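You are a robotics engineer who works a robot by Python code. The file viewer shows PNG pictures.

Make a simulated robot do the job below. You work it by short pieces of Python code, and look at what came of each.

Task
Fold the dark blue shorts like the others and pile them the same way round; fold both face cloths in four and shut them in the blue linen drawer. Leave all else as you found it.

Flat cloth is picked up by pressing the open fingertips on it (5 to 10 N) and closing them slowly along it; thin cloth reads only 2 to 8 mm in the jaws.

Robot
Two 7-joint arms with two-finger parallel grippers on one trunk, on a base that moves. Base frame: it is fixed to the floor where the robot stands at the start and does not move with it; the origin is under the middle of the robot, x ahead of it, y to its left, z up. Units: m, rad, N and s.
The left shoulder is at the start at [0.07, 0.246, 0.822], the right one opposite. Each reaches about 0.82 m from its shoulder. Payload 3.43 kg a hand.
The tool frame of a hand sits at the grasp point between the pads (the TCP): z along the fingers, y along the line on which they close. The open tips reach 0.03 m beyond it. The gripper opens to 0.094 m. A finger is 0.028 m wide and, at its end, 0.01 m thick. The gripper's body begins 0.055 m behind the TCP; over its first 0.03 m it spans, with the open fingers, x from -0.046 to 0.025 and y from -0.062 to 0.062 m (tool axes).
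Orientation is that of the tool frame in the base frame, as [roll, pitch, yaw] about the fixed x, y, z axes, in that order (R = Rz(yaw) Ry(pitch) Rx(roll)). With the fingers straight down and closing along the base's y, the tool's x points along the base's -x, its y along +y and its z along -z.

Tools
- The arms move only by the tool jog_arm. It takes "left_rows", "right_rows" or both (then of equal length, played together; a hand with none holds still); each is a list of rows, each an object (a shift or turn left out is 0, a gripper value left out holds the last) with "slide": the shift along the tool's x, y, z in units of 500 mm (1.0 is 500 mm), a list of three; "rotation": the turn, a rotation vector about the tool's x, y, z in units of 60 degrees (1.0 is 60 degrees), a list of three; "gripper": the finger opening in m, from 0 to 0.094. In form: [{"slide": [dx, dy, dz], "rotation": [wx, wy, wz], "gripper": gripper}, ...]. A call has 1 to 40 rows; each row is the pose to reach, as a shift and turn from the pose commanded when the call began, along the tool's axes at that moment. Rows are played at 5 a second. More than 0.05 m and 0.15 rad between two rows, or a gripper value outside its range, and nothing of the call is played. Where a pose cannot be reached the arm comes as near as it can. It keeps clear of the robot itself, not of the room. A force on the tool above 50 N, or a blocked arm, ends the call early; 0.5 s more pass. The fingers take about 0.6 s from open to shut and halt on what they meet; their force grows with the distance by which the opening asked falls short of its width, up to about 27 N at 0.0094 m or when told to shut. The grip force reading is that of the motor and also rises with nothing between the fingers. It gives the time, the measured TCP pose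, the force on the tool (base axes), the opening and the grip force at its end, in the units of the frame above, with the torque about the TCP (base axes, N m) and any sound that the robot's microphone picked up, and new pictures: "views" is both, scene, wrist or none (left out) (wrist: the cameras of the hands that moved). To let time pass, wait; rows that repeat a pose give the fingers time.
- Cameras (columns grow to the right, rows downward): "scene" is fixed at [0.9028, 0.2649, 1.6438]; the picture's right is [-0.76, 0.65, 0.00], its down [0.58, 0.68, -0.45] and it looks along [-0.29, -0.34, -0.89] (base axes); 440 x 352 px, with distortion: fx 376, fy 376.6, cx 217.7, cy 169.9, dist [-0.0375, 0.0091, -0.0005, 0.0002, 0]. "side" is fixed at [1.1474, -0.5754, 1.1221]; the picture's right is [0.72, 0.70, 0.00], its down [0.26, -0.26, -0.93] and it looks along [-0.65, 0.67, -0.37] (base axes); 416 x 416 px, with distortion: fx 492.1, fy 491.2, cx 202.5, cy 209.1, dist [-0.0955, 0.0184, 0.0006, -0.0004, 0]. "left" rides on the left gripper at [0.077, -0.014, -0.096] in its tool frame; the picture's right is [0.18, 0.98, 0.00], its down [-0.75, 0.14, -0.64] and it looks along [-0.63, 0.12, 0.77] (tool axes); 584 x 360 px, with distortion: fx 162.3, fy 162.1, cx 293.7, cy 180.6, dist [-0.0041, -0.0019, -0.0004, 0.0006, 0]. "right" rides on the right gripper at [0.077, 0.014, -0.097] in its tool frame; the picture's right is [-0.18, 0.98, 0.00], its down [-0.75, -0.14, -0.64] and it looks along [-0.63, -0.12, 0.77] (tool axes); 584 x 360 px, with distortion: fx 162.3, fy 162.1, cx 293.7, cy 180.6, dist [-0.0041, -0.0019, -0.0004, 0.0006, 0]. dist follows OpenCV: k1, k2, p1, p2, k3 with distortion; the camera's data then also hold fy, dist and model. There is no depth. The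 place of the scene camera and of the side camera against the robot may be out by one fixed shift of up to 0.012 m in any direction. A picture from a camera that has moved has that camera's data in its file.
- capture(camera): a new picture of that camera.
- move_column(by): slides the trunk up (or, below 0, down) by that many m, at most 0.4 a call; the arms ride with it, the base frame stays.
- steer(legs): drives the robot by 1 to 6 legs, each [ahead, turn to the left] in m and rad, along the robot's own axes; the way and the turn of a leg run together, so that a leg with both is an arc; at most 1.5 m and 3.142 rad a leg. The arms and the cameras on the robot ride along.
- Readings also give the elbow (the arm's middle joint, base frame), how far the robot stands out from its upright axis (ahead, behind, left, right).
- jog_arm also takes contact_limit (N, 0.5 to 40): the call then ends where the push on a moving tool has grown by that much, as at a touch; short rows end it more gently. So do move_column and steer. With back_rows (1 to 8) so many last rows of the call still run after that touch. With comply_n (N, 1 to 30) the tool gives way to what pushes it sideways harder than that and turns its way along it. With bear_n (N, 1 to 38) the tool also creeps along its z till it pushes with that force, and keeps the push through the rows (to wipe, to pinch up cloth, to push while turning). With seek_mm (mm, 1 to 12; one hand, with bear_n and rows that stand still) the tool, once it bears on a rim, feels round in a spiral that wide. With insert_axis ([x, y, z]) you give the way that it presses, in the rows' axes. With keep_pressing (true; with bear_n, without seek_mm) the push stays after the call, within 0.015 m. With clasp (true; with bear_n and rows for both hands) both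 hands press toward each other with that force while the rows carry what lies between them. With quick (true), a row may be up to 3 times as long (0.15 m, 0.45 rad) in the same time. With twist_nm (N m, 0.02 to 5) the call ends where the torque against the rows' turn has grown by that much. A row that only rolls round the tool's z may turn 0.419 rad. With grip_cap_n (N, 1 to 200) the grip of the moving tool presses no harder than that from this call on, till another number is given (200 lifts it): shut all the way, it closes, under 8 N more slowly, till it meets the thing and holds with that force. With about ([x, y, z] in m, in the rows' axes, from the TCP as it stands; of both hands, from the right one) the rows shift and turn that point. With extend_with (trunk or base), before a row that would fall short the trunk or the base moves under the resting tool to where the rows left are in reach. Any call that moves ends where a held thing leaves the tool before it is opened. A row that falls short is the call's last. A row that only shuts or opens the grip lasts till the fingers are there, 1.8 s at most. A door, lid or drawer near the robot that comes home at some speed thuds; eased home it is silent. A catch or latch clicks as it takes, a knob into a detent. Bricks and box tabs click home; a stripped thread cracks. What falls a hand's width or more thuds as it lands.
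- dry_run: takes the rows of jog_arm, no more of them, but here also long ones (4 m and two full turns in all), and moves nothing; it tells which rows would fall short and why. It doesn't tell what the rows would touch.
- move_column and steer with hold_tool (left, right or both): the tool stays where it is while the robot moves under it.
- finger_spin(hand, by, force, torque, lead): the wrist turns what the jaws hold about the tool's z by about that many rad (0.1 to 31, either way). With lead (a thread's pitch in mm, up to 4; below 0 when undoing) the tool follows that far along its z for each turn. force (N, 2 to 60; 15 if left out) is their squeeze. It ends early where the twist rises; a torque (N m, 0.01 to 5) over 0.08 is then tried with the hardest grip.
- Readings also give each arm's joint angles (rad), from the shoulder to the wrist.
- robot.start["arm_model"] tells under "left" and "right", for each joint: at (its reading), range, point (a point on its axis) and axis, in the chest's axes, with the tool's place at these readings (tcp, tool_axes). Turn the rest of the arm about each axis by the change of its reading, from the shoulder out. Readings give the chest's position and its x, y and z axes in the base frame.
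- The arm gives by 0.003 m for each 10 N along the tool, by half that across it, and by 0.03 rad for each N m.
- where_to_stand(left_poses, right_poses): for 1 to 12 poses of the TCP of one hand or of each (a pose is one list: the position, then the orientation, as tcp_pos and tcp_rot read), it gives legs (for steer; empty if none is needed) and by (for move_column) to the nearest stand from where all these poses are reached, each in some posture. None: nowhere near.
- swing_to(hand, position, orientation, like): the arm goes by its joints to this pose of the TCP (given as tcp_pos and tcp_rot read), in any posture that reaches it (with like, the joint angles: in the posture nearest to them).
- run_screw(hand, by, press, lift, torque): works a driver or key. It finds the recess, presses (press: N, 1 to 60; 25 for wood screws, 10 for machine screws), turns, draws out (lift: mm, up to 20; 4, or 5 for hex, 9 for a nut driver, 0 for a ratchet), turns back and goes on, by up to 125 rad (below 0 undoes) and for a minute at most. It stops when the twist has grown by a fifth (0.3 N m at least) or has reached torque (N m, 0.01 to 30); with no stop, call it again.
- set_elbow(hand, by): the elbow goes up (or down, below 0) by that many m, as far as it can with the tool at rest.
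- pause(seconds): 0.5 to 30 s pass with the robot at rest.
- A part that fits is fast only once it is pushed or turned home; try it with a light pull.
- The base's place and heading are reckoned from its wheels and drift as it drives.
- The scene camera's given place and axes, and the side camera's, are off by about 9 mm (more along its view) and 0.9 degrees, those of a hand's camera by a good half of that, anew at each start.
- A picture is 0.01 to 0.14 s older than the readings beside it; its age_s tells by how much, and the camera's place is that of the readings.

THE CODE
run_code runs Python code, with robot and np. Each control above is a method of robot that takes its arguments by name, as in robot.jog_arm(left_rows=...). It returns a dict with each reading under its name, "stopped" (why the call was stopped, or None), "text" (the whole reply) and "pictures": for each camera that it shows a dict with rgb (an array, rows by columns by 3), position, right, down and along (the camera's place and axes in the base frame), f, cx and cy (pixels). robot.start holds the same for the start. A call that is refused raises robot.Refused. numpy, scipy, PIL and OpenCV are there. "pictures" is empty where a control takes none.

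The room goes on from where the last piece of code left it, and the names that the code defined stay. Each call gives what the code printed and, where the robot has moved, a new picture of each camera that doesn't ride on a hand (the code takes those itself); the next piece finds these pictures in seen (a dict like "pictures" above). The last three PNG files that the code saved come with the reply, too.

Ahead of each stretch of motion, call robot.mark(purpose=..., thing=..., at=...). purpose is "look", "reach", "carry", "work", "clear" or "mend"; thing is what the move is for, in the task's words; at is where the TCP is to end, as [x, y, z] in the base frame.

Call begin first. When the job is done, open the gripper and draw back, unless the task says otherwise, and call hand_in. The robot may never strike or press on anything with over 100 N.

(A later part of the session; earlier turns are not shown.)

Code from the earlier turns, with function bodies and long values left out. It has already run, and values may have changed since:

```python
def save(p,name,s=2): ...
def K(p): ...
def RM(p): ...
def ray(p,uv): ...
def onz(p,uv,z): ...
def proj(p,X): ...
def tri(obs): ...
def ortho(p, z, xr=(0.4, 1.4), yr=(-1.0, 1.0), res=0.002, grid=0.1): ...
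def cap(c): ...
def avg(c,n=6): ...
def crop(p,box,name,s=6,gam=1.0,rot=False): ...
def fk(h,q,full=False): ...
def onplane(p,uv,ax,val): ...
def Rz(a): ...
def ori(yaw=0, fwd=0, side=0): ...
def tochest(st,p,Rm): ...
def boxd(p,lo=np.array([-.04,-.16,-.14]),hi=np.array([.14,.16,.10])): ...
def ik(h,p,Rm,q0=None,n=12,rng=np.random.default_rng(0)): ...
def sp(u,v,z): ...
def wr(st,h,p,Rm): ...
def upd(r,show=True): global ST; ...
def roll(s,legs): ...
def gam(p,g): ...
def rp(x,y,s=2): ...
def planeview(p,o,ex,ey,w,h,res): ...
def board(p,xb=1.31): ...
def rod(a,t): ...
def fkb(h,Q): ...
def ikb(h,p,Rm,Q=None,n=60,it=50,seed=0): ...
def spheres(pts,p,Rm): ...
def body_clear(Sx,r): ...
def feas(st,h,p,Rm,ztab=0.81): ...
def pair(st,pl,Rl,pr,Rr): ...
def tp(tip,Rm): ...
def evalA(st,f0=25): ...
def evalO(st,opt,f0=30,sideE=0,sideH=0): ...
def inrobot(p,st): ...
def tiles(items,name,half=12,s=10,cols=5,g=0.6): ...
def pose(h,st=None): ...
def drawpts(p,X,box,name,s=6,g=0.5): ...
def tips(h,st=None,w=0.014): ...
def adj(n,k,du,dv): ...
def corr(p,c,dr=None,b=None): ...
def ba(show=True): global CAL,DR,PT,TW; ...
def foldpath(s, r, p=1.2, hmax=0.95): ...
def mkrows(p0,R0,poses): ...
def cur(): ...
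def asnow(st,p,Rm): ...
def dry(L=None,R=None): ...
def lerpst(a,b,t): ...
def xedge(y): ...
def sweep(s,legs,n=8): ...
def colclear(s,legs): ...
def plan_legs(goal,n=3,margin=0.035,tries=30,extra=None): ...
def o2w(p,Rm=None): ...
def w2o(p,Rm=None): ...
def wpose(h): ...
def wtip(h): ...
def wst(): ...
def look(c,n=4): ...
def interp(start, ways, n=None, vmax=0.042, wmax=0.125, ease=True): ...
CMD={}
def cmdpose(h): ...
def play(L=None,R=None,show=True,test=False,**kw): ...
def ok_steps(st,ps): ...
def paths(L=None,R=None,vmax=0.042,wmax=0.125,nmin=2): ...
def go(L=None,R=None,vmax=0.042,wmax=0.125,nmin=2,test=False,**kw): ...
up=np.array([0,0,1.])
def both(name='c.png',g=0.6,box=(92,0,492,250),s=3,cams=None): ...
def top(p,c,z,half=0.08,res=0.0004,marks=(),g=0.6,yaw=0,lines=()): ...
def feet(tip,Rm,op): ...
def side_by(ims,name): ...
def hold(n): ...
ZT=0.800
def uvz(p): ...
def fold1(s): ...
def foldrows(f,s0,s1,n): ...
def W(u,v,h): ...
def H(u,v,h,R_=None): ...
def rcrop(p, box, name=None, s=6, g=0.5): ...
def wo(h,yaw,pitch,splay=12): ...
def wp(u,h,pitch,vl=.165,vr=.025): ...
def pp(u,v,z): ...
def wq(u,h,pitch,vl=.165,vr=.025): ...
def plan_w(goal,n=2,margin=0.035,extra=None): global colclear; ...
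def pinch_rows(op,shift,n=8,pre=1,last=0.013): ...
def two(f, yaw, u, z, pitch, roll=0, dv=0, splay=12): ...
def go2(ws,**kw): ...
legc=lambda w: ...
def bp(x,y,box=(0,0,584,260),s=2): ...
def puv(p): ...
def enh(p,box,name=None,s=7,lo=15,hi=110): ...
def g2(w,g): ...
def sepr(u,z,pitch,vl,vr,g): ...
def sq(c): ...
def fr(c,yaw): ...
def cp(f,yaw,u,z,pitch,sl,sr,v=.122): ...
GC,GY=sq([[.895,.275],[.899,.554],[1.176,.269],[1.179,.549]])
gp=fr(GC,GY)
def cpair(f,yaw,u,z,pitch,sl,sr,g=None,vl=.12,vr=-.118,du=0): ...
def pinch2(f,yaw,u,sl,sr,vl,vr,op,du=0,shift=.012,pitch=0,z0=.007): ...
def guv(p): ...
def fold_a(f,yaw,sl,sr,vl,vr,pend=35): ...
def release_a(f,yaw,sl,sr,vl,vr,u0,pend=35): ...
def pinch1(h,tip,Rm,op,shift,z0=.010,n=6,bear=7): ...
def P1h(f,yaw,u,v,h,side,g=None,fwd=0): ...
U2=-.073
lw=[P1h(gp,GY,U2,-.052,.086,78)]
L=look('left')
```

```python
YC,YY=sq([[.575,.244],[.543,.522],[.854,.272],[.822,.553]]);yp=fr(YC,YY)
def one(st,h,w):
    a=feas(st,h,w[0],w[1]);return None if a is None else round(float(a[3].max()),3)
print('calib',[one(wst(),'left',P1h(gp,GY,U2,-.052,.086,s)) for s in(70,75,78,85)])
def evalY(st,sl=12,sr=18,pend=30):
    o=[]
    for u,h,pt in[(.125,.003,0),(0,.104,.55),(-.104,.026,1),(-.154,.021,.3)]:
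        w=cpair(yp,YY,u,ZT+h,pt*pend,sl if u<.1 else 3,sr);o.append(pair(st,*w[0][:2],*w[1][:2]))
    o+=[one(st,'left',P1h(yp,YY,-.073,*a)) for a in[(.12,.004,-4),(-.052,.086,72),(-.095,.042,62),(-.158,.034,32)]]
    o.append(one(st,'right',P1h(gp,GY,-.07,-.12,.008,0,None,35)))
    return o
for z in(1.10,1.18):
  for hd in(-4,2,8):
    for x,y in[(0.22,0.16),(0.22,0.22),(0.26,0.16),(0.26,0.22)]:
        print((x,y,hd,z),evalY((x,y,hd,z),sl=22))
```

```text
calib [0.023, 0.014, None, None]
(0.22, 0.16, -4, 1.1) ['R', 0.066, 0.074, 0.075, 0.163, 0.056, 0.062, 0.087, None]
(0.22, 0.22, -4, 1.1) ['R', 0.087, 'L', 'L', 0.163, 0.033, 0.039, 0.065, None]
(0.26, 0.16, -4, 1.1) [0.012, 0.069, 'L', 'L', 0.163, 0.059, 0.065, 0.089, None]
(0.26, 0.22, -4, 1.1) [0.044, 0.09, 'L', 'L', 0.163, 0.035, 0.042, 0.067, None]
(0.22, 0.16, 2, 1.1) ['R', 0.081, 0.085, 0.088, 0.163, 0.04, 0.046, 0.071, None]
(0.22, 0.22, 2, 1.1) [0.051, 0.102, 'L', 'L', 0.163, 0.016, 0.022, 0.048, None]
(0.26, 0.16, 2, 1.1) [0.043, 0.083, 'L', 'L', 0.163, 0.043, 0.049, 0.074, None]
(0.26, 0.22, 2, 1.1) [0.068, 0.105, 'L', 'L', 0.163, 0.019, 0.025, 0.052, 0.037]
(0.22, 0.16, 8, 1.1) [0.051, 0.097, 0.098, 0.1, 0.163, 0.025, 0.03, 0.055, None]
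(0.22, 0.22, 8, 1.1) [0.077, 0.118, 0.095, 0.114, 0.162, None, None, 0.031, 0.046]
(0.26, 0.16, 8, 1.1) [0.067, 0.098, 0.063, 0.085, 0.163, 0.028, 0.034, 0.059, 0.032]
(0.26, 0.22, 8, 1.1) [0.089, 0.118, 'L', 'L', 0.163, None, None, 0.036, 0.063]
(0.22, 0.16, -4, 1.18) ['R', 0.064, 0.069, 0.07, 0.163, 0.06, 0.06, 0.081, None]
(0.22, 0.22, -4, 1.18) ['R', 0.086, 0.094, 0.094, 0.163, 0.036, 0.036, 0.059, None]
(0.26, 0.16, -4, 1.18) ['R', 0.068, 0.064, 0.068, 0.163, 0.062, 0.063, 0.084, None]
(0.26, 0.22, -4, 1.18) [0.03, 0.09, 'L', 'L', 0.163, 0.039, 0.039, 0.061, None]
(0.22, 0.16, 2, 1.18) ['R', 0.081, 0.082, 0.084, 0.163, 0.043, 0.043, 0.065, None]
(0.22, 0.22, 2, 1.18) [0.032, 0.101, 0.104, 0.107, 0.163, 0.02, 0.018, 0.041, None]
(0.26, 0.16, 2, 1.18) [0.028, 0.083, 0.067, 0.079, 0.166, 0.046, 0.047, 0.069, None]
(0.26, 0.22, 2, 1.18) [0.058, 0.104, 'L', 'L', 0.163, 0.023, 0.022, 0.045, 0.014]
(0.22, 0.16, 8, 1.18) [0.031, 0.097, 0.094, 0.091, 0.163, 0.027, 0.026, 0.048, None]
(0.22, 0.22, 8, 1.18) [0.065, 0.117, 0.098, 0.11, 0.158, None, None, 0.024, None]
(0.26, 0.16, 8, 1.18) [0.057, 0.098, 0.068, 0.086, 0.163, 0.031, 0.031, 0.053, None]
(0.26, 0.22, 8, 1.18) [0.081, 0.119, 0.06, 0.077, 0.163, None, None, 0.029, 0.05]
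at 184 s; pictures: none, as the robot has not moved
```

```python
print(evalY((0.25,0.165,8,1.10),sl=22))
l2=plan_w((0.25,0.165,8),2,margin=0.03)
robot.mark(purpose='reach',thing='yellow face cloth',at=[float(v) for v in w2o(yp(.125,.12,ZT+.033))])
upd(robot.steer(legs=l2));CMD.clear();print(wst())
L=look('left');R=look('right');both('a.png',box=(0,0,584,300),s=2,g=.8)
side_by([top(p,[0.75,0.35],0.806,half=.32,res=.0011,g=.8,marks=[PT[n] for n in('yNR','yNL','yFR','yFL')]) for p in(L,R)],'b.png')
```

```text
[0.066, 0.099, 0.072, 0.094, 0.163, 0.025, 0.031, 0.056, 0.029]
[[-0.1332, 0.2184], [-0.1409, -0.1692]] cost 0.298 clear 0.058
t 186.3 stopped: None base [0.248, 0.1661, 0.181] chest z 1.1043
  left [0.686, 0.3088, 0.9509] [3.14, 0.002, -3.068] F [0.0, -0.9, -0.1] op 0.0498 g 0.2 elb [0.509, 0.589, 1.09]
  right [0.617, -0.0814, 0.9897] [-3.14, 0.145, -1.932] F [1.1, 0.1, -0.4] op 0.0458 g 0.0 elb [0.39, -0.352, 1.11]
(np.float64(0.2551946787908329), np.float64(0.16324628791803875), np.float64(8.328807106232873), 1.1043)
at 186 s; pictures: scene, side, a.png, b.png
```

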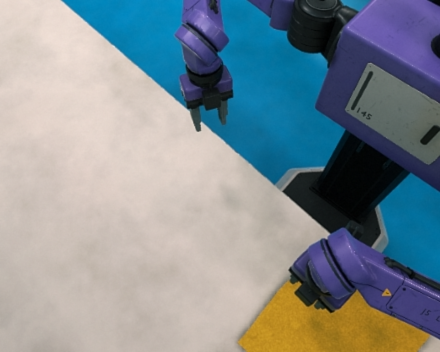

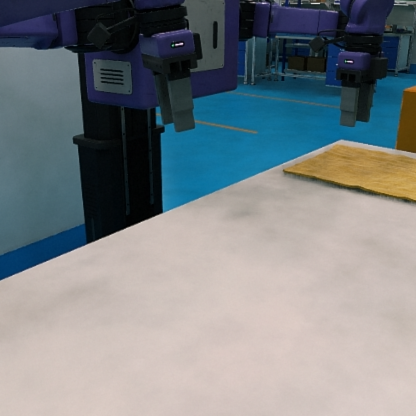

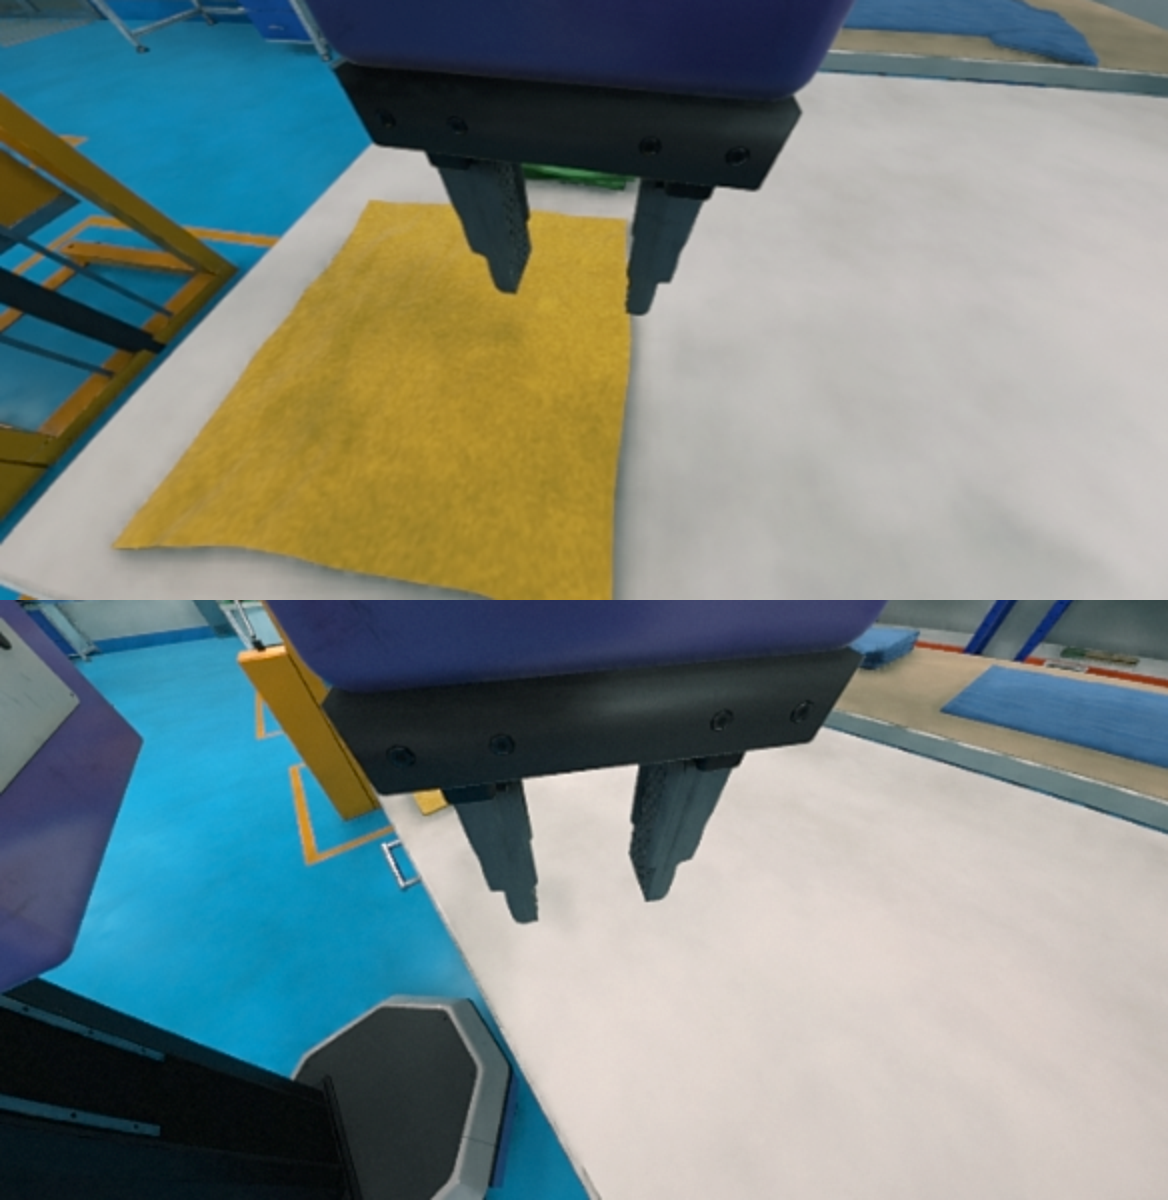

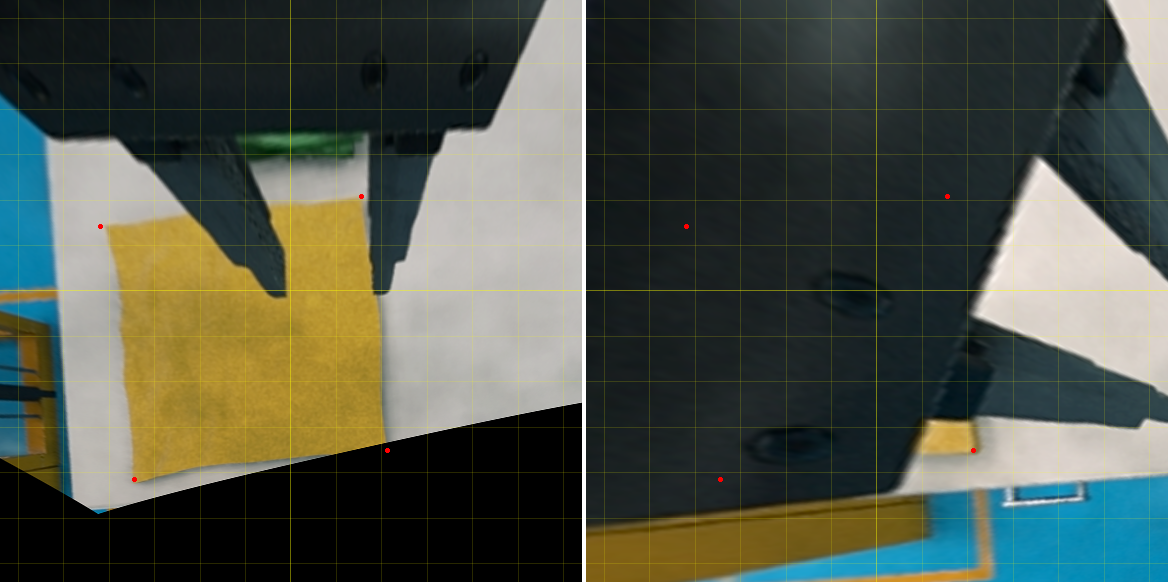

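```python
YC,YY=sq([[.573,.244],[.541,.522],[.852,.272],[.820,.551]]);yp=fr(YC,YY)
def yuv(p): return (np.array(p)-YC)@Rz(YY)
OP=0.042;UG=.140+.006-OP/2
Rl=wo('left',YY+40,0,3);Rr=wo('right',YY-8,0,12)
lw=[(tp(yp(.07,.07,ZT+.10),Rl),Rl,OP)];rw=[(tp(yp(.02,-.27,ZT+.12),Rr),Rr,OP)]
w=cpair(yp,YY,UG,ZT+.04,0,3,17,OP)
go(lw+[w[0]],rw+[w[1]],test=True)
go(lw+[w[0]],rw+[w[1]])
L=look('left');R=look('right')
tl=yp(UG,.12,ZT);tr=yp(UG,-.118,ZT)
side_by([top(L,tl,0.806,lines=feet(tl,wo('left',YY,0,3),OP),yaw=YY,res=.0003,g=.8),top(R,tr,0.806,lines=feet(tr,wo('right',YY,0,17),OP),yaw=YY,res=.0003,g=.8)],'b.png')
```

```text
15 rows
every row is in reach
t 189.9 stopped: None base [0.248, 0.1661, 0.181] chest z 1.1046
  left [0.7877, 0.5542, 0.869] [-3.138, 0.052, 1.71] F [-0.4, 0.2, 0.0] op 0.0438 g 0.1 elb [0.459, 0.627, 1.02]
  right [0.8234, 0.3089, 0.8675] [3.136, 0.298, -1.426] F [1.2, -0.2, -0.4] op 0.0428 g 0.1 elb [0.642, -0.022, 1.051]
  >> left joints allow a turn about the tool's z of: [2.618, -3.491] | right joints allow a turn about the tool's z of: [4.014, -2.793]
at 190 s; pictures: scene, side, b.png
```

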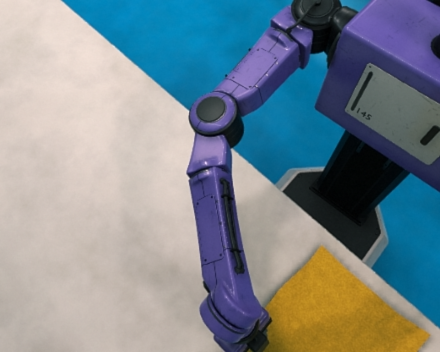

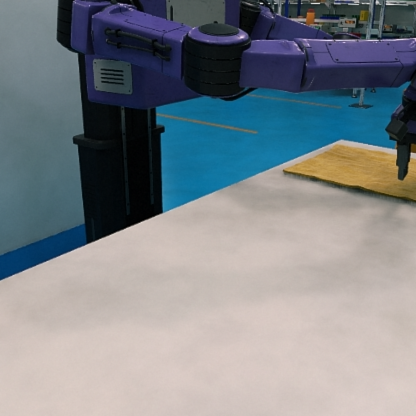

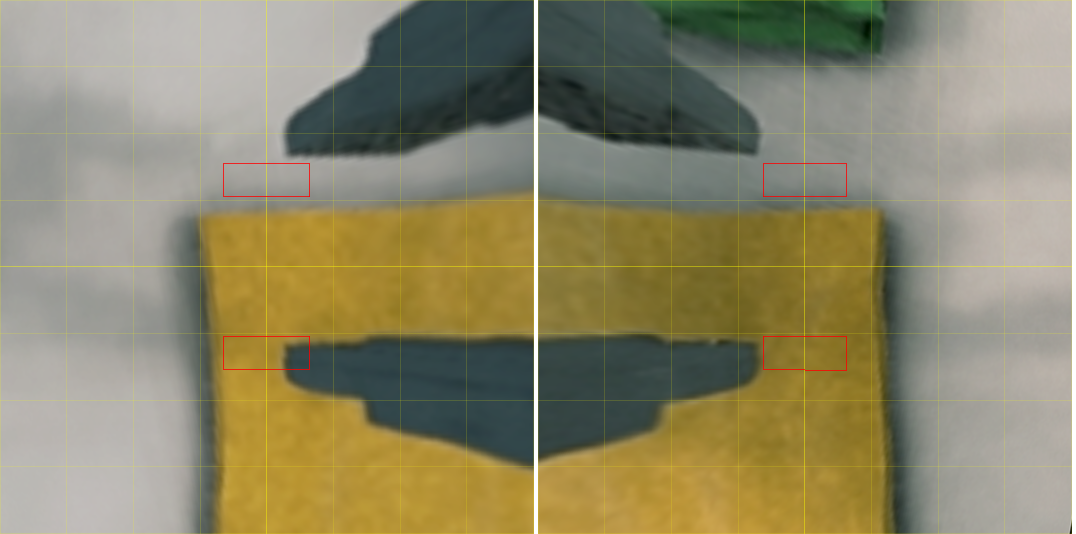

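```python
robot.mark(purpose='work',thing='yellow face cloth',at=[float(v) for v in w2o(yp(-.11,.12,ZT+.045))])
pinch2(yp,YY,UG+.001,3,17,.119,-.12,OP,shift=.014)
print(yuv(wtip('left')),yuv(wtip('right')))
L=look('left');R=look('right');both('a.png',box=(142,40,442,210),s=4,g=.8)
def fold_b(pend,slend):
    return [cpair(yp,YY,u,ZT+h,pt*pend,3+(slend-3)*pt,16,None,.119,-.12) for u,h,pt in[(.095,.032,.08),(.05,.078,.3),(0,.104,.55),(-.045,.086,.75),(-.085,.05,.95),(-.104,.026,1)]]
for pe,sl in((35,15),(32,20)):
    go2(fold_b(pe,sl)+release_a(yp,YY,sl,14,.12,-.12,-.104,pe),test=True)
```

```text
t 199.6 stopped: None base [0.248, 0.1661, 0.181] chest z 1.1036
  left [0.7745, 0.5517, 0.8348] [3.138, 0.049, 1.716] F [1.5, 0.5, 7.0] op 0.0046 g 26.8 elb [0.446, 0.632, 1.006]
  right [0.8106, 0.3052, 0.8362] [-3.14, 0.304, -1.426] F [2.2, 1.2, 7.1] op 0.0068 g 8.8 elb [0.64, -0.033, 1.035]
  >> left joints allow a turn about the tool's z of: [2.618, -3.491] | right joints allow a turn about the tool's z of: [4.014, -2.793]
[0.11243804 0.11971291 0.8048362 ] [ 0.11278566 -0.11896669  0.80757563]
14 rows
left hand would fall short: row 8, 9, 10, 11 (row 8: joint 4 at its end (1 is at the shoulder); short by 0.012 m and 0.035 rad; another posture of the arm reaches the last pose; with extend_with the robot looks for a place from which the rows are in reach)
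14 rows
every row is in reach
at 200 s; pictures: scene, side, a.png
```

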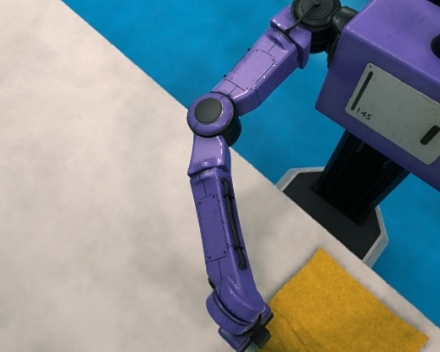

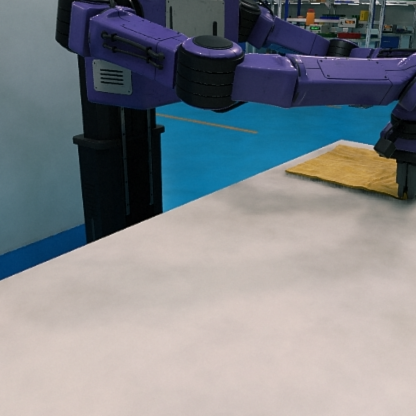

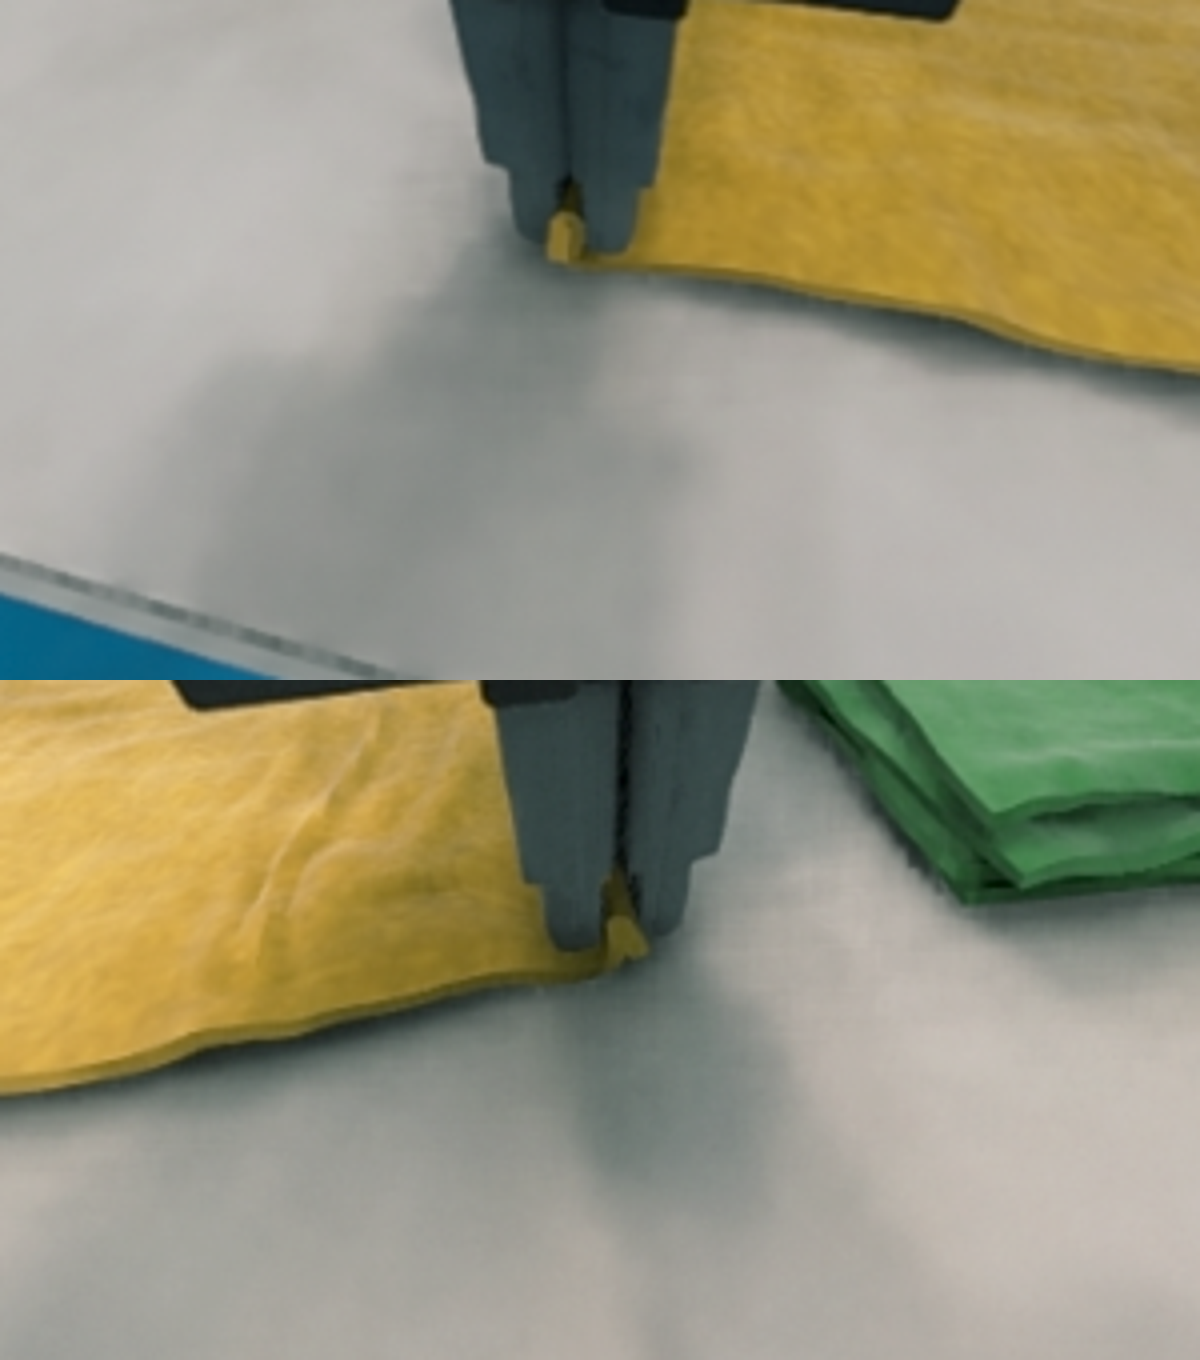

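```python
go2(fold_b(32,20),vmax=0.016,wmax=0.06)
L=look('left');R=look('right');both('a.png',box=(92,0,492,230),s=3,g=.8)
side_by([top(L,yp(-.12,.12,ZT),0.806,yaw=YY,res=.0003,g=.8),top(R,yp(-.12,-.12,ZT),0.806,yaw=YY,res=.0003,g=.8)],'b.png')
```

```text
t 204.6 stopped: None base [0.248, 0.1661, 0.181] chest z 1.1046
  left [0.545, 0.5269, 0.8473] [2.562, 0.3, 1.524] F [-1.5, -0.9, -0.2] op 0.0044 g 27.2 elb [0.166, 0.689, 1.154]
  right [0.5808, 0.2717, 0.8472] [-2.576, 0.232, -1.276] F [2.4, 2.0, -2.1] op 0.004 g 27.1 elb [0.643, -0.09, 1.051]
  >> left joints allow a turn about the tool's z of: [2.094, -3.84] | right joints allow a turn about the tool's z of: [3.316, -4.363]
at 205 s; pictures: scene, side, a.png, b.png
```

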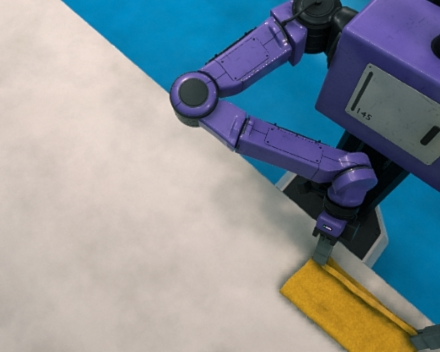

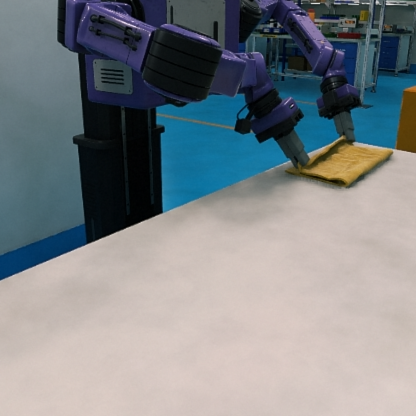

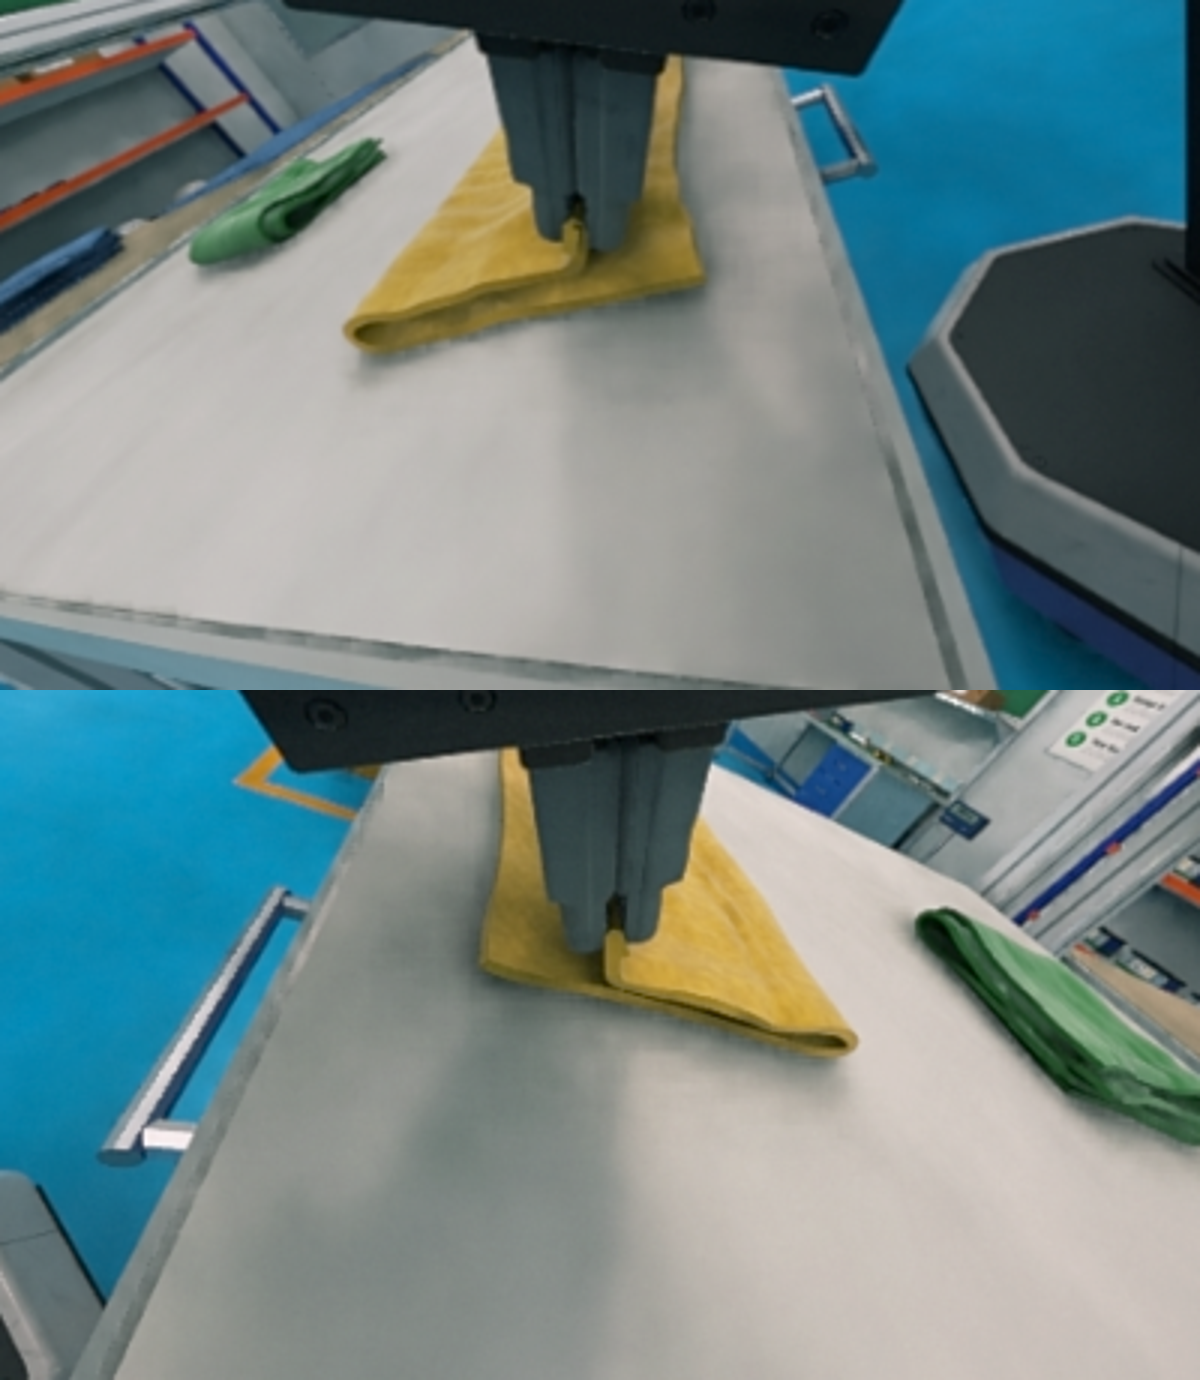

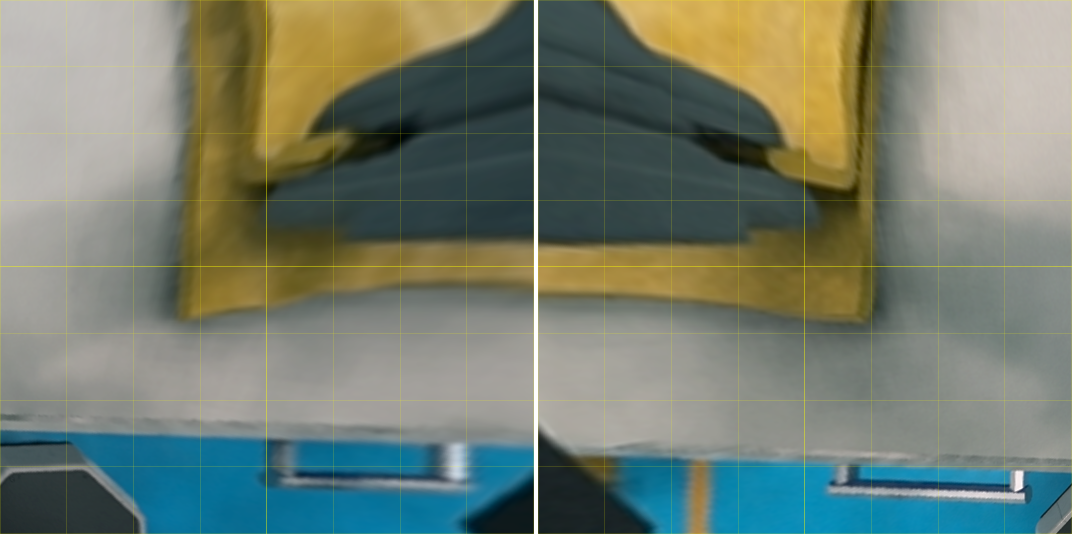

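```python
bx=(92,0,492,230)
HA=tri([(L,bp(826,88,bx,3)),(R,bp(121,1156-690,bx,3))]);HB=tri([(L,bp(870,170,bx,3)),(R,bp(282,889-690,bx,3))]);print(HA,HB)
LH,RH=L,R
ws=release_a(yp,YY,20,14,.124,-.12,-.102,32)
Rv=ori(YY,0)
lw=[(tp(yp(-.14,.128,ZT+.065),wo('left',YY+15,5,14)),wo('left',YY+15,5,14),.035),(tp(yp(-.075,.12,ZT+.075),Rv),Rv,.046)]
Ro=wo('right',YY-10,0,12);Ro2=wo('right',YY-60,0,10);rw=[(tp(yp(-.14,-.15,ZT+.065),Ro),Ro,.035),(tp(np.array([0.72,-0.10,ZT+.15]),Ro2),Ro2,.055)]
go([w[0] for w in ws]+lw,[w[1] for w in ws]+rw,test=True)
robot.mark(purpose='clear',thing='yellow face cloth',at=[float(v) for v in w2o(lw[0][0])])
go2(ws,vmax=0.007,wmax=0.06,show=False)
robot.mark(purpose='reach',thing='yellow face cloth',at=[float(v) for v in w2o(yp(-.07,.125,ZT+.033))])
go(lw,rw)
L=look('left');Sx=look('scene');both('a.png',box=(0,0,584,260),s=2,g=.8,cams=[L])
side_by([top(p,yp(-.07,0,0),0.81,half=.18,yaw=YY,res=.0006,g=.8) for p in(L,Sx)],'b.png')
```

```text
(array([0.50727724, 0.23339808, 0.70555674]), [array([-0.3,  0.1]), array([-0.9, -0.1])]) (array([0.49774194, 0.35519263, 0.70568088]), [array([-0.2,  0.1]), array([-0.3, -0.1])])
21 rows
every row is in reach
t 210.8 stopped: None base [0.248, 0.1661, 0.181] chest z 1.1043
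  left [0.5905, 0.5245, 0.9017] [-3.136, -0.005, -3.0] F [0.1, -0.1, 0.3] op 0.0468 g 0.0 elb [0.31, 0.708, 1.067]
  right [0.7181, -0.0828, 0.9788] [-3.138, 0.171, -2.473] F [1.4, 0.0, -0.9] op 0.0554 g 0.1 elb [0.457, -0.336, 1.114]
  >> left joints allow a turn about the tool's z of: [4.538, -1.571] | right joints allow a turn about the tool's z of: [2.094, -3.84]
at 211 s; pictures: scene, side, a.png, b.png
```

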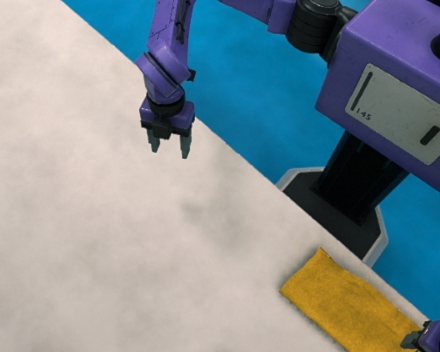

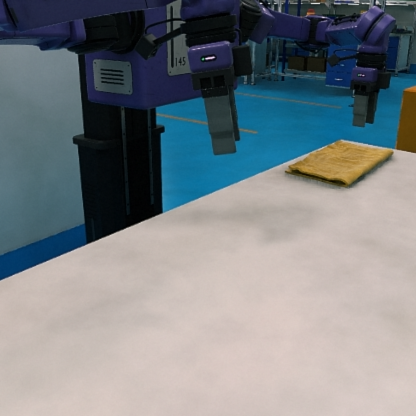

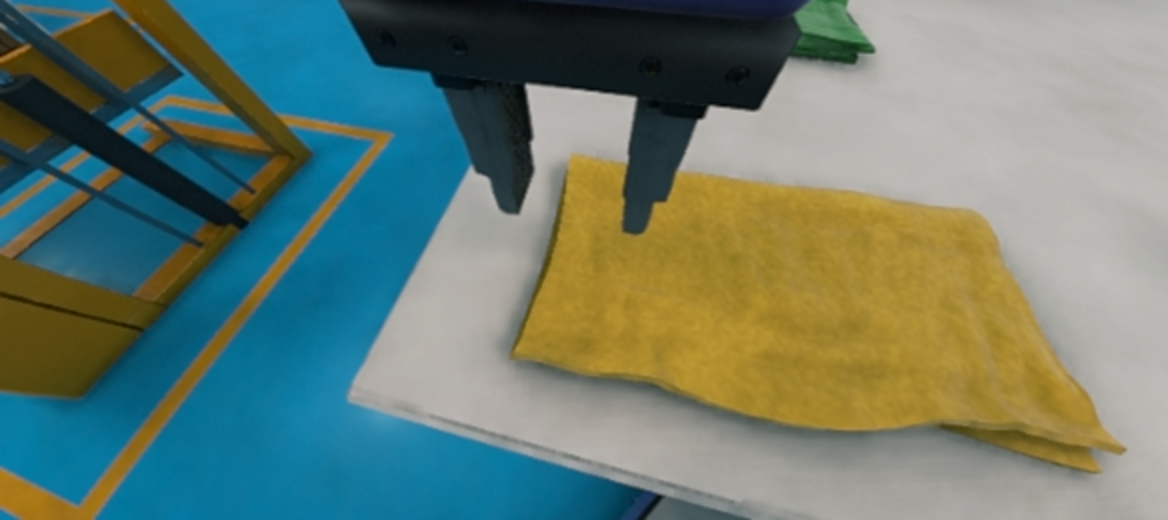

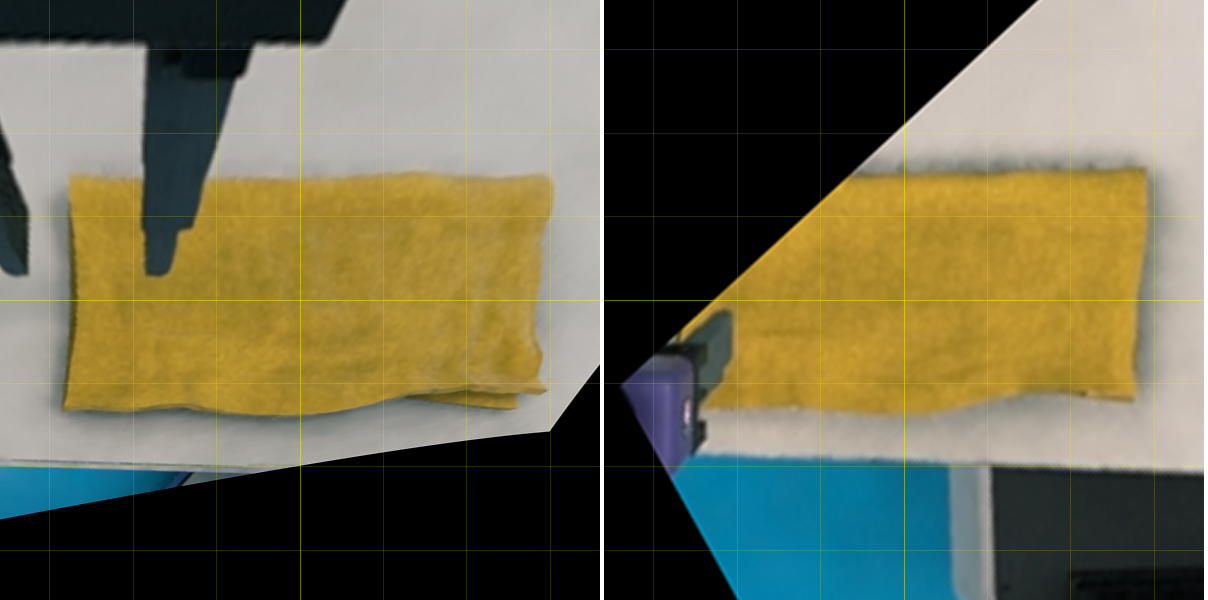

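```python
OP=0.046;Rv=ori(YY,0,-4);tl=yp(-.073,.137+.006-OP/2,ZT+.002)
lw=[P1h(yp,YY,U2,.09,.036,5),P1h(yp,YY,U2,.048,.078,24),P1h(yp,YY,U2,-.002,.102,50),P1h(yp,YY,U2,-.05,.086,72),P1h(yp,YY,U2,-.076,.064,68),P1h(yp,YY,U2,-.097,.042,62)]
rel=[P1h(yp,YY,U2,-.10,.04,60,.018),P1h(yp,YY,U2,-.124,.036,50,.022),P1h(yp,YY,U2,-.16,.034,32,.024)]
go([(tp(tl,Rv),Rv)]+lw+rel,test=True)
go([(tp(tl+up*.03,Rv),Rv,OP)],show=False)
robot.mark(purpose='work',thing='yellow face cloth',at=[float(v) for v in w2o(lw[-1][0])])
pinch1('left',tl,Rv,OP,-.015)
print(yuv(wtip('left')))
L=look('left');both('a.png',box=(142,40,442,210),s=4,g=.8,cams=[L])
go(lw+rel,test=True)
```

```text
23 rows
every row is in reach
t 220.7 stopped: None base [0.248, 0.1661, 0.181] chest z 1.1043
  left [0.5934, 0.5126, 0.8366] [-3.07, 0.0, -2.997] F [0.1, 1.5, 7.2] op 0.0088 g 9.6 elb [0.309, 0.706, 1.052]
  right [0.7175, -0.0834, 0.9788] [-3.138, 0.171, -2.477] F [1.6, 0.0, -1.0] op 0.0554 g 0.0 elb [0.457, -0.336, 1.114]
  >> left joints allow a turn about the tool's z of: [4.363, -1.571]
[-0.07250322  0.10627999  0.80667685]
21 rows
every row is in reach
at 221 s; pictures: scene, side, a.png
```

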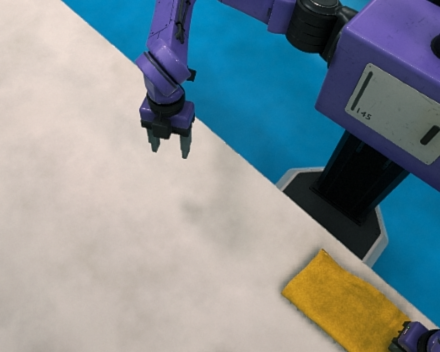

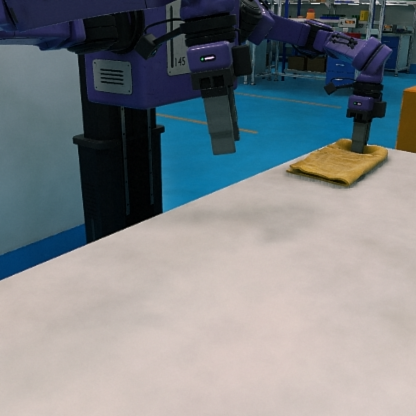

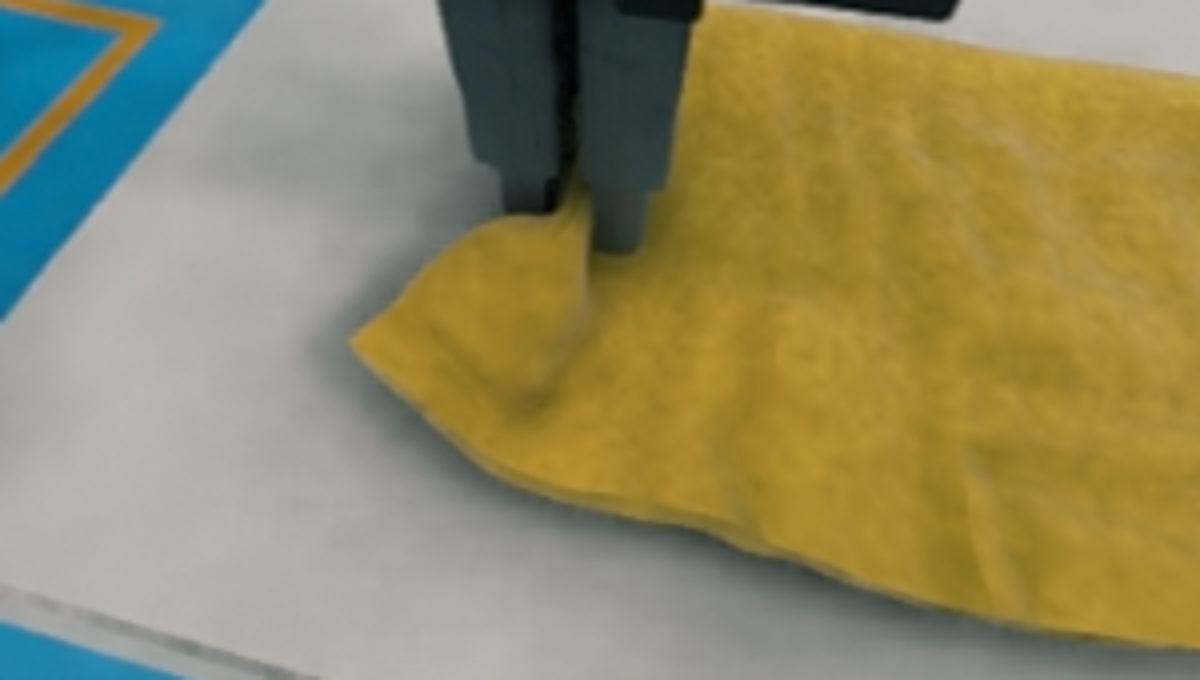

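```python
go(lw,vmax=0.018,wmax=0.1)
L=look('left');both('a.png',box=(92,0,492,230),s=3,g=.7,cams=[L])
Sx=look('scene');Dx=look('side');crop(Sx,(250,200,440,352),'b.png',5,.8)
```

```text
t 225.2 stopped: None base [0.248, 0.1661, 0.181] chest z 1.1042
  left [0.6261, 0.282, 0.854] [2.058, -0.009, -2.999] F [2.8, -4.1, 0.6] op 0.0084 g 8.3 elb [0.548, 0.353, 1.158]
  right [0.7182, -0.0833, 0.9785] [-3.138, 0.171, -2.477] F [1.4, -0.4, -0.5] op 0.0554 g 0.0 elb [0.457, -0.336, 1.112]
  >> left joints allow a turn about the tool's z of: [5.76, -0.175]
at 225 s; pictures: scene, side, a.png, b.png
```

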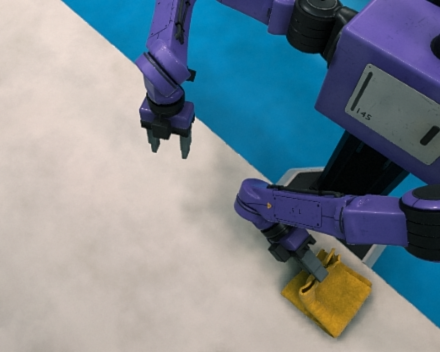

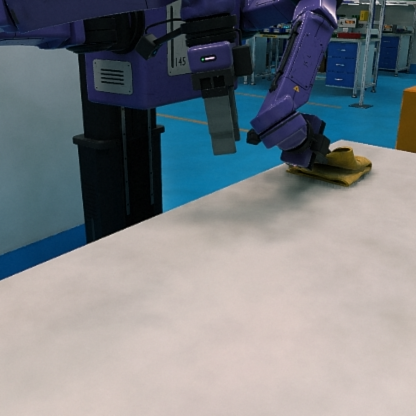

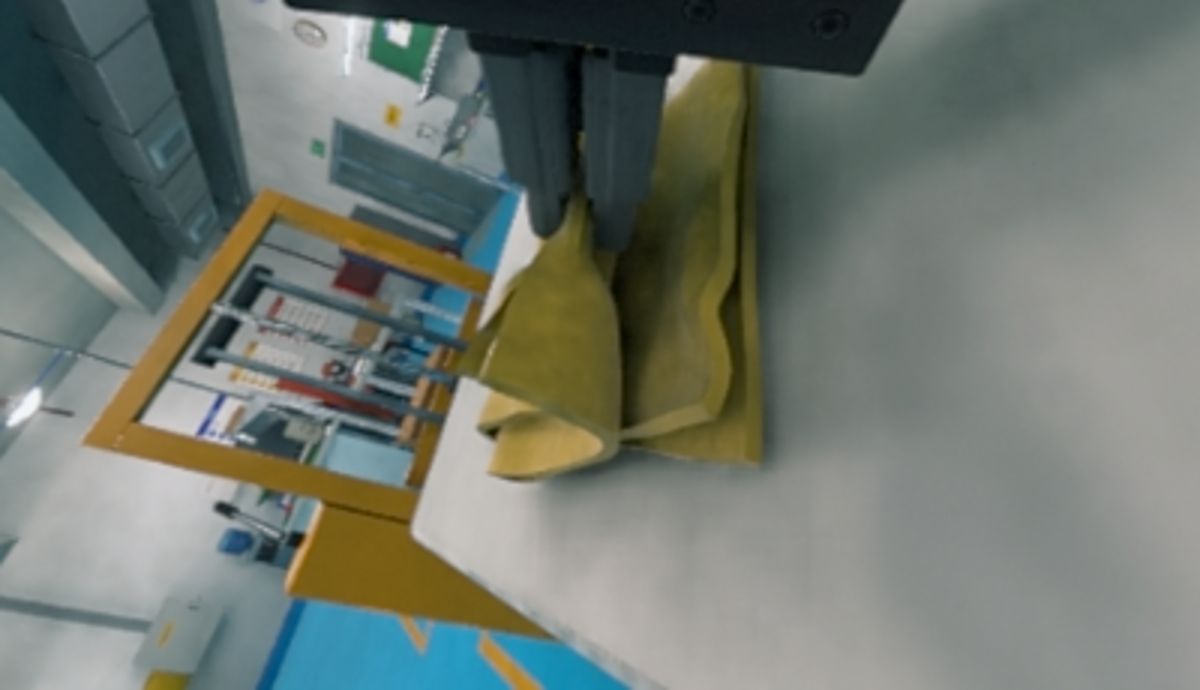

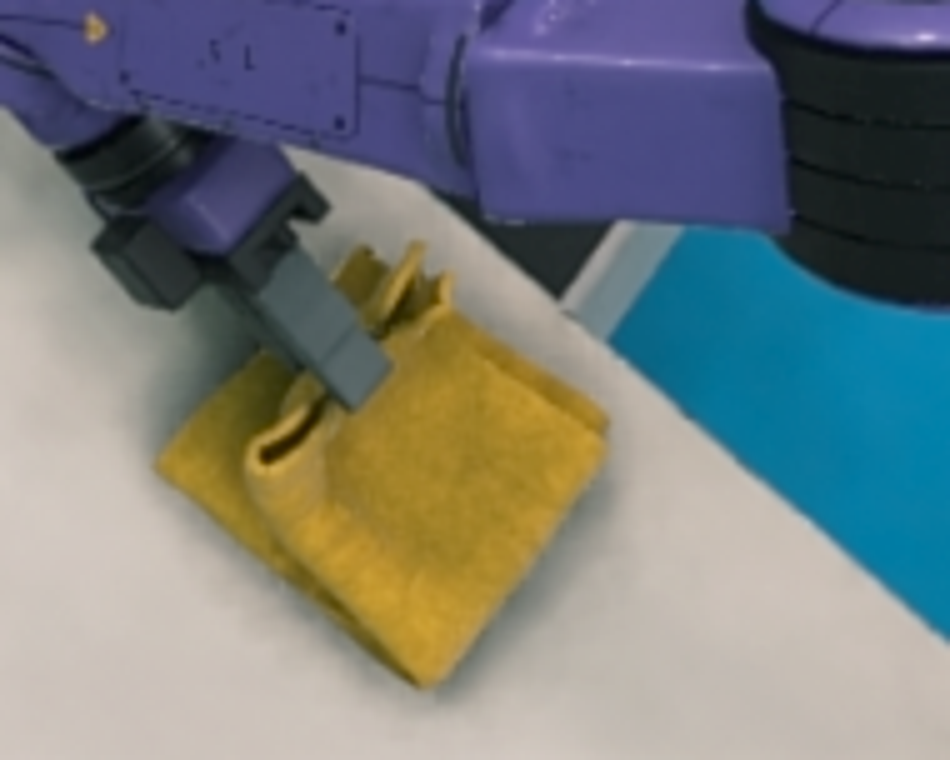

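```python
robot.mark(purpose='clear',thing='yellow face cloth',at=[float(v) for v in w2o(yp(-.07,-.07,ZT+.15))])
go(rel,vmax=0.008,wmax=0.08,show=False)
go([P1h(yp,YY,U2,-.165,.07,15,.035),P1h(yp,YY,U2+.01,-.05,.125,0,.05)])
L=look('left');both('a.png',box=(92,0,492,230),s=3,g=.7,cams=[L])
top(L,yp(-.07,-.07,0),0.815,half=.12,yaw=YY,res=.0004,g=.7).save('c.png')
```

```text
t 229.6 stopped: None base [0.248, 0.1661, 0.181] chest z 1.1051
  left [0.6258, 0.3564, 0.9531] [-3.14, -0.007, -3.004] F [0.4, -0.2, 0.2] op 0.0502 g 0.0 elb [0.456, 0.646, 1.125]
  right [0.7181, -0.0832, 0.9784] [-3.138, 0.171, -2.477] F [1.6, 0.0, -0.9] op 0.0554 g 0.0 elb [0.457, -0.337, 1.113]
  >> left joints allow a turn about the tool's z of: [5.411, -2.618]
at 230 s; pictures: scene, side, a.png, c.png
```

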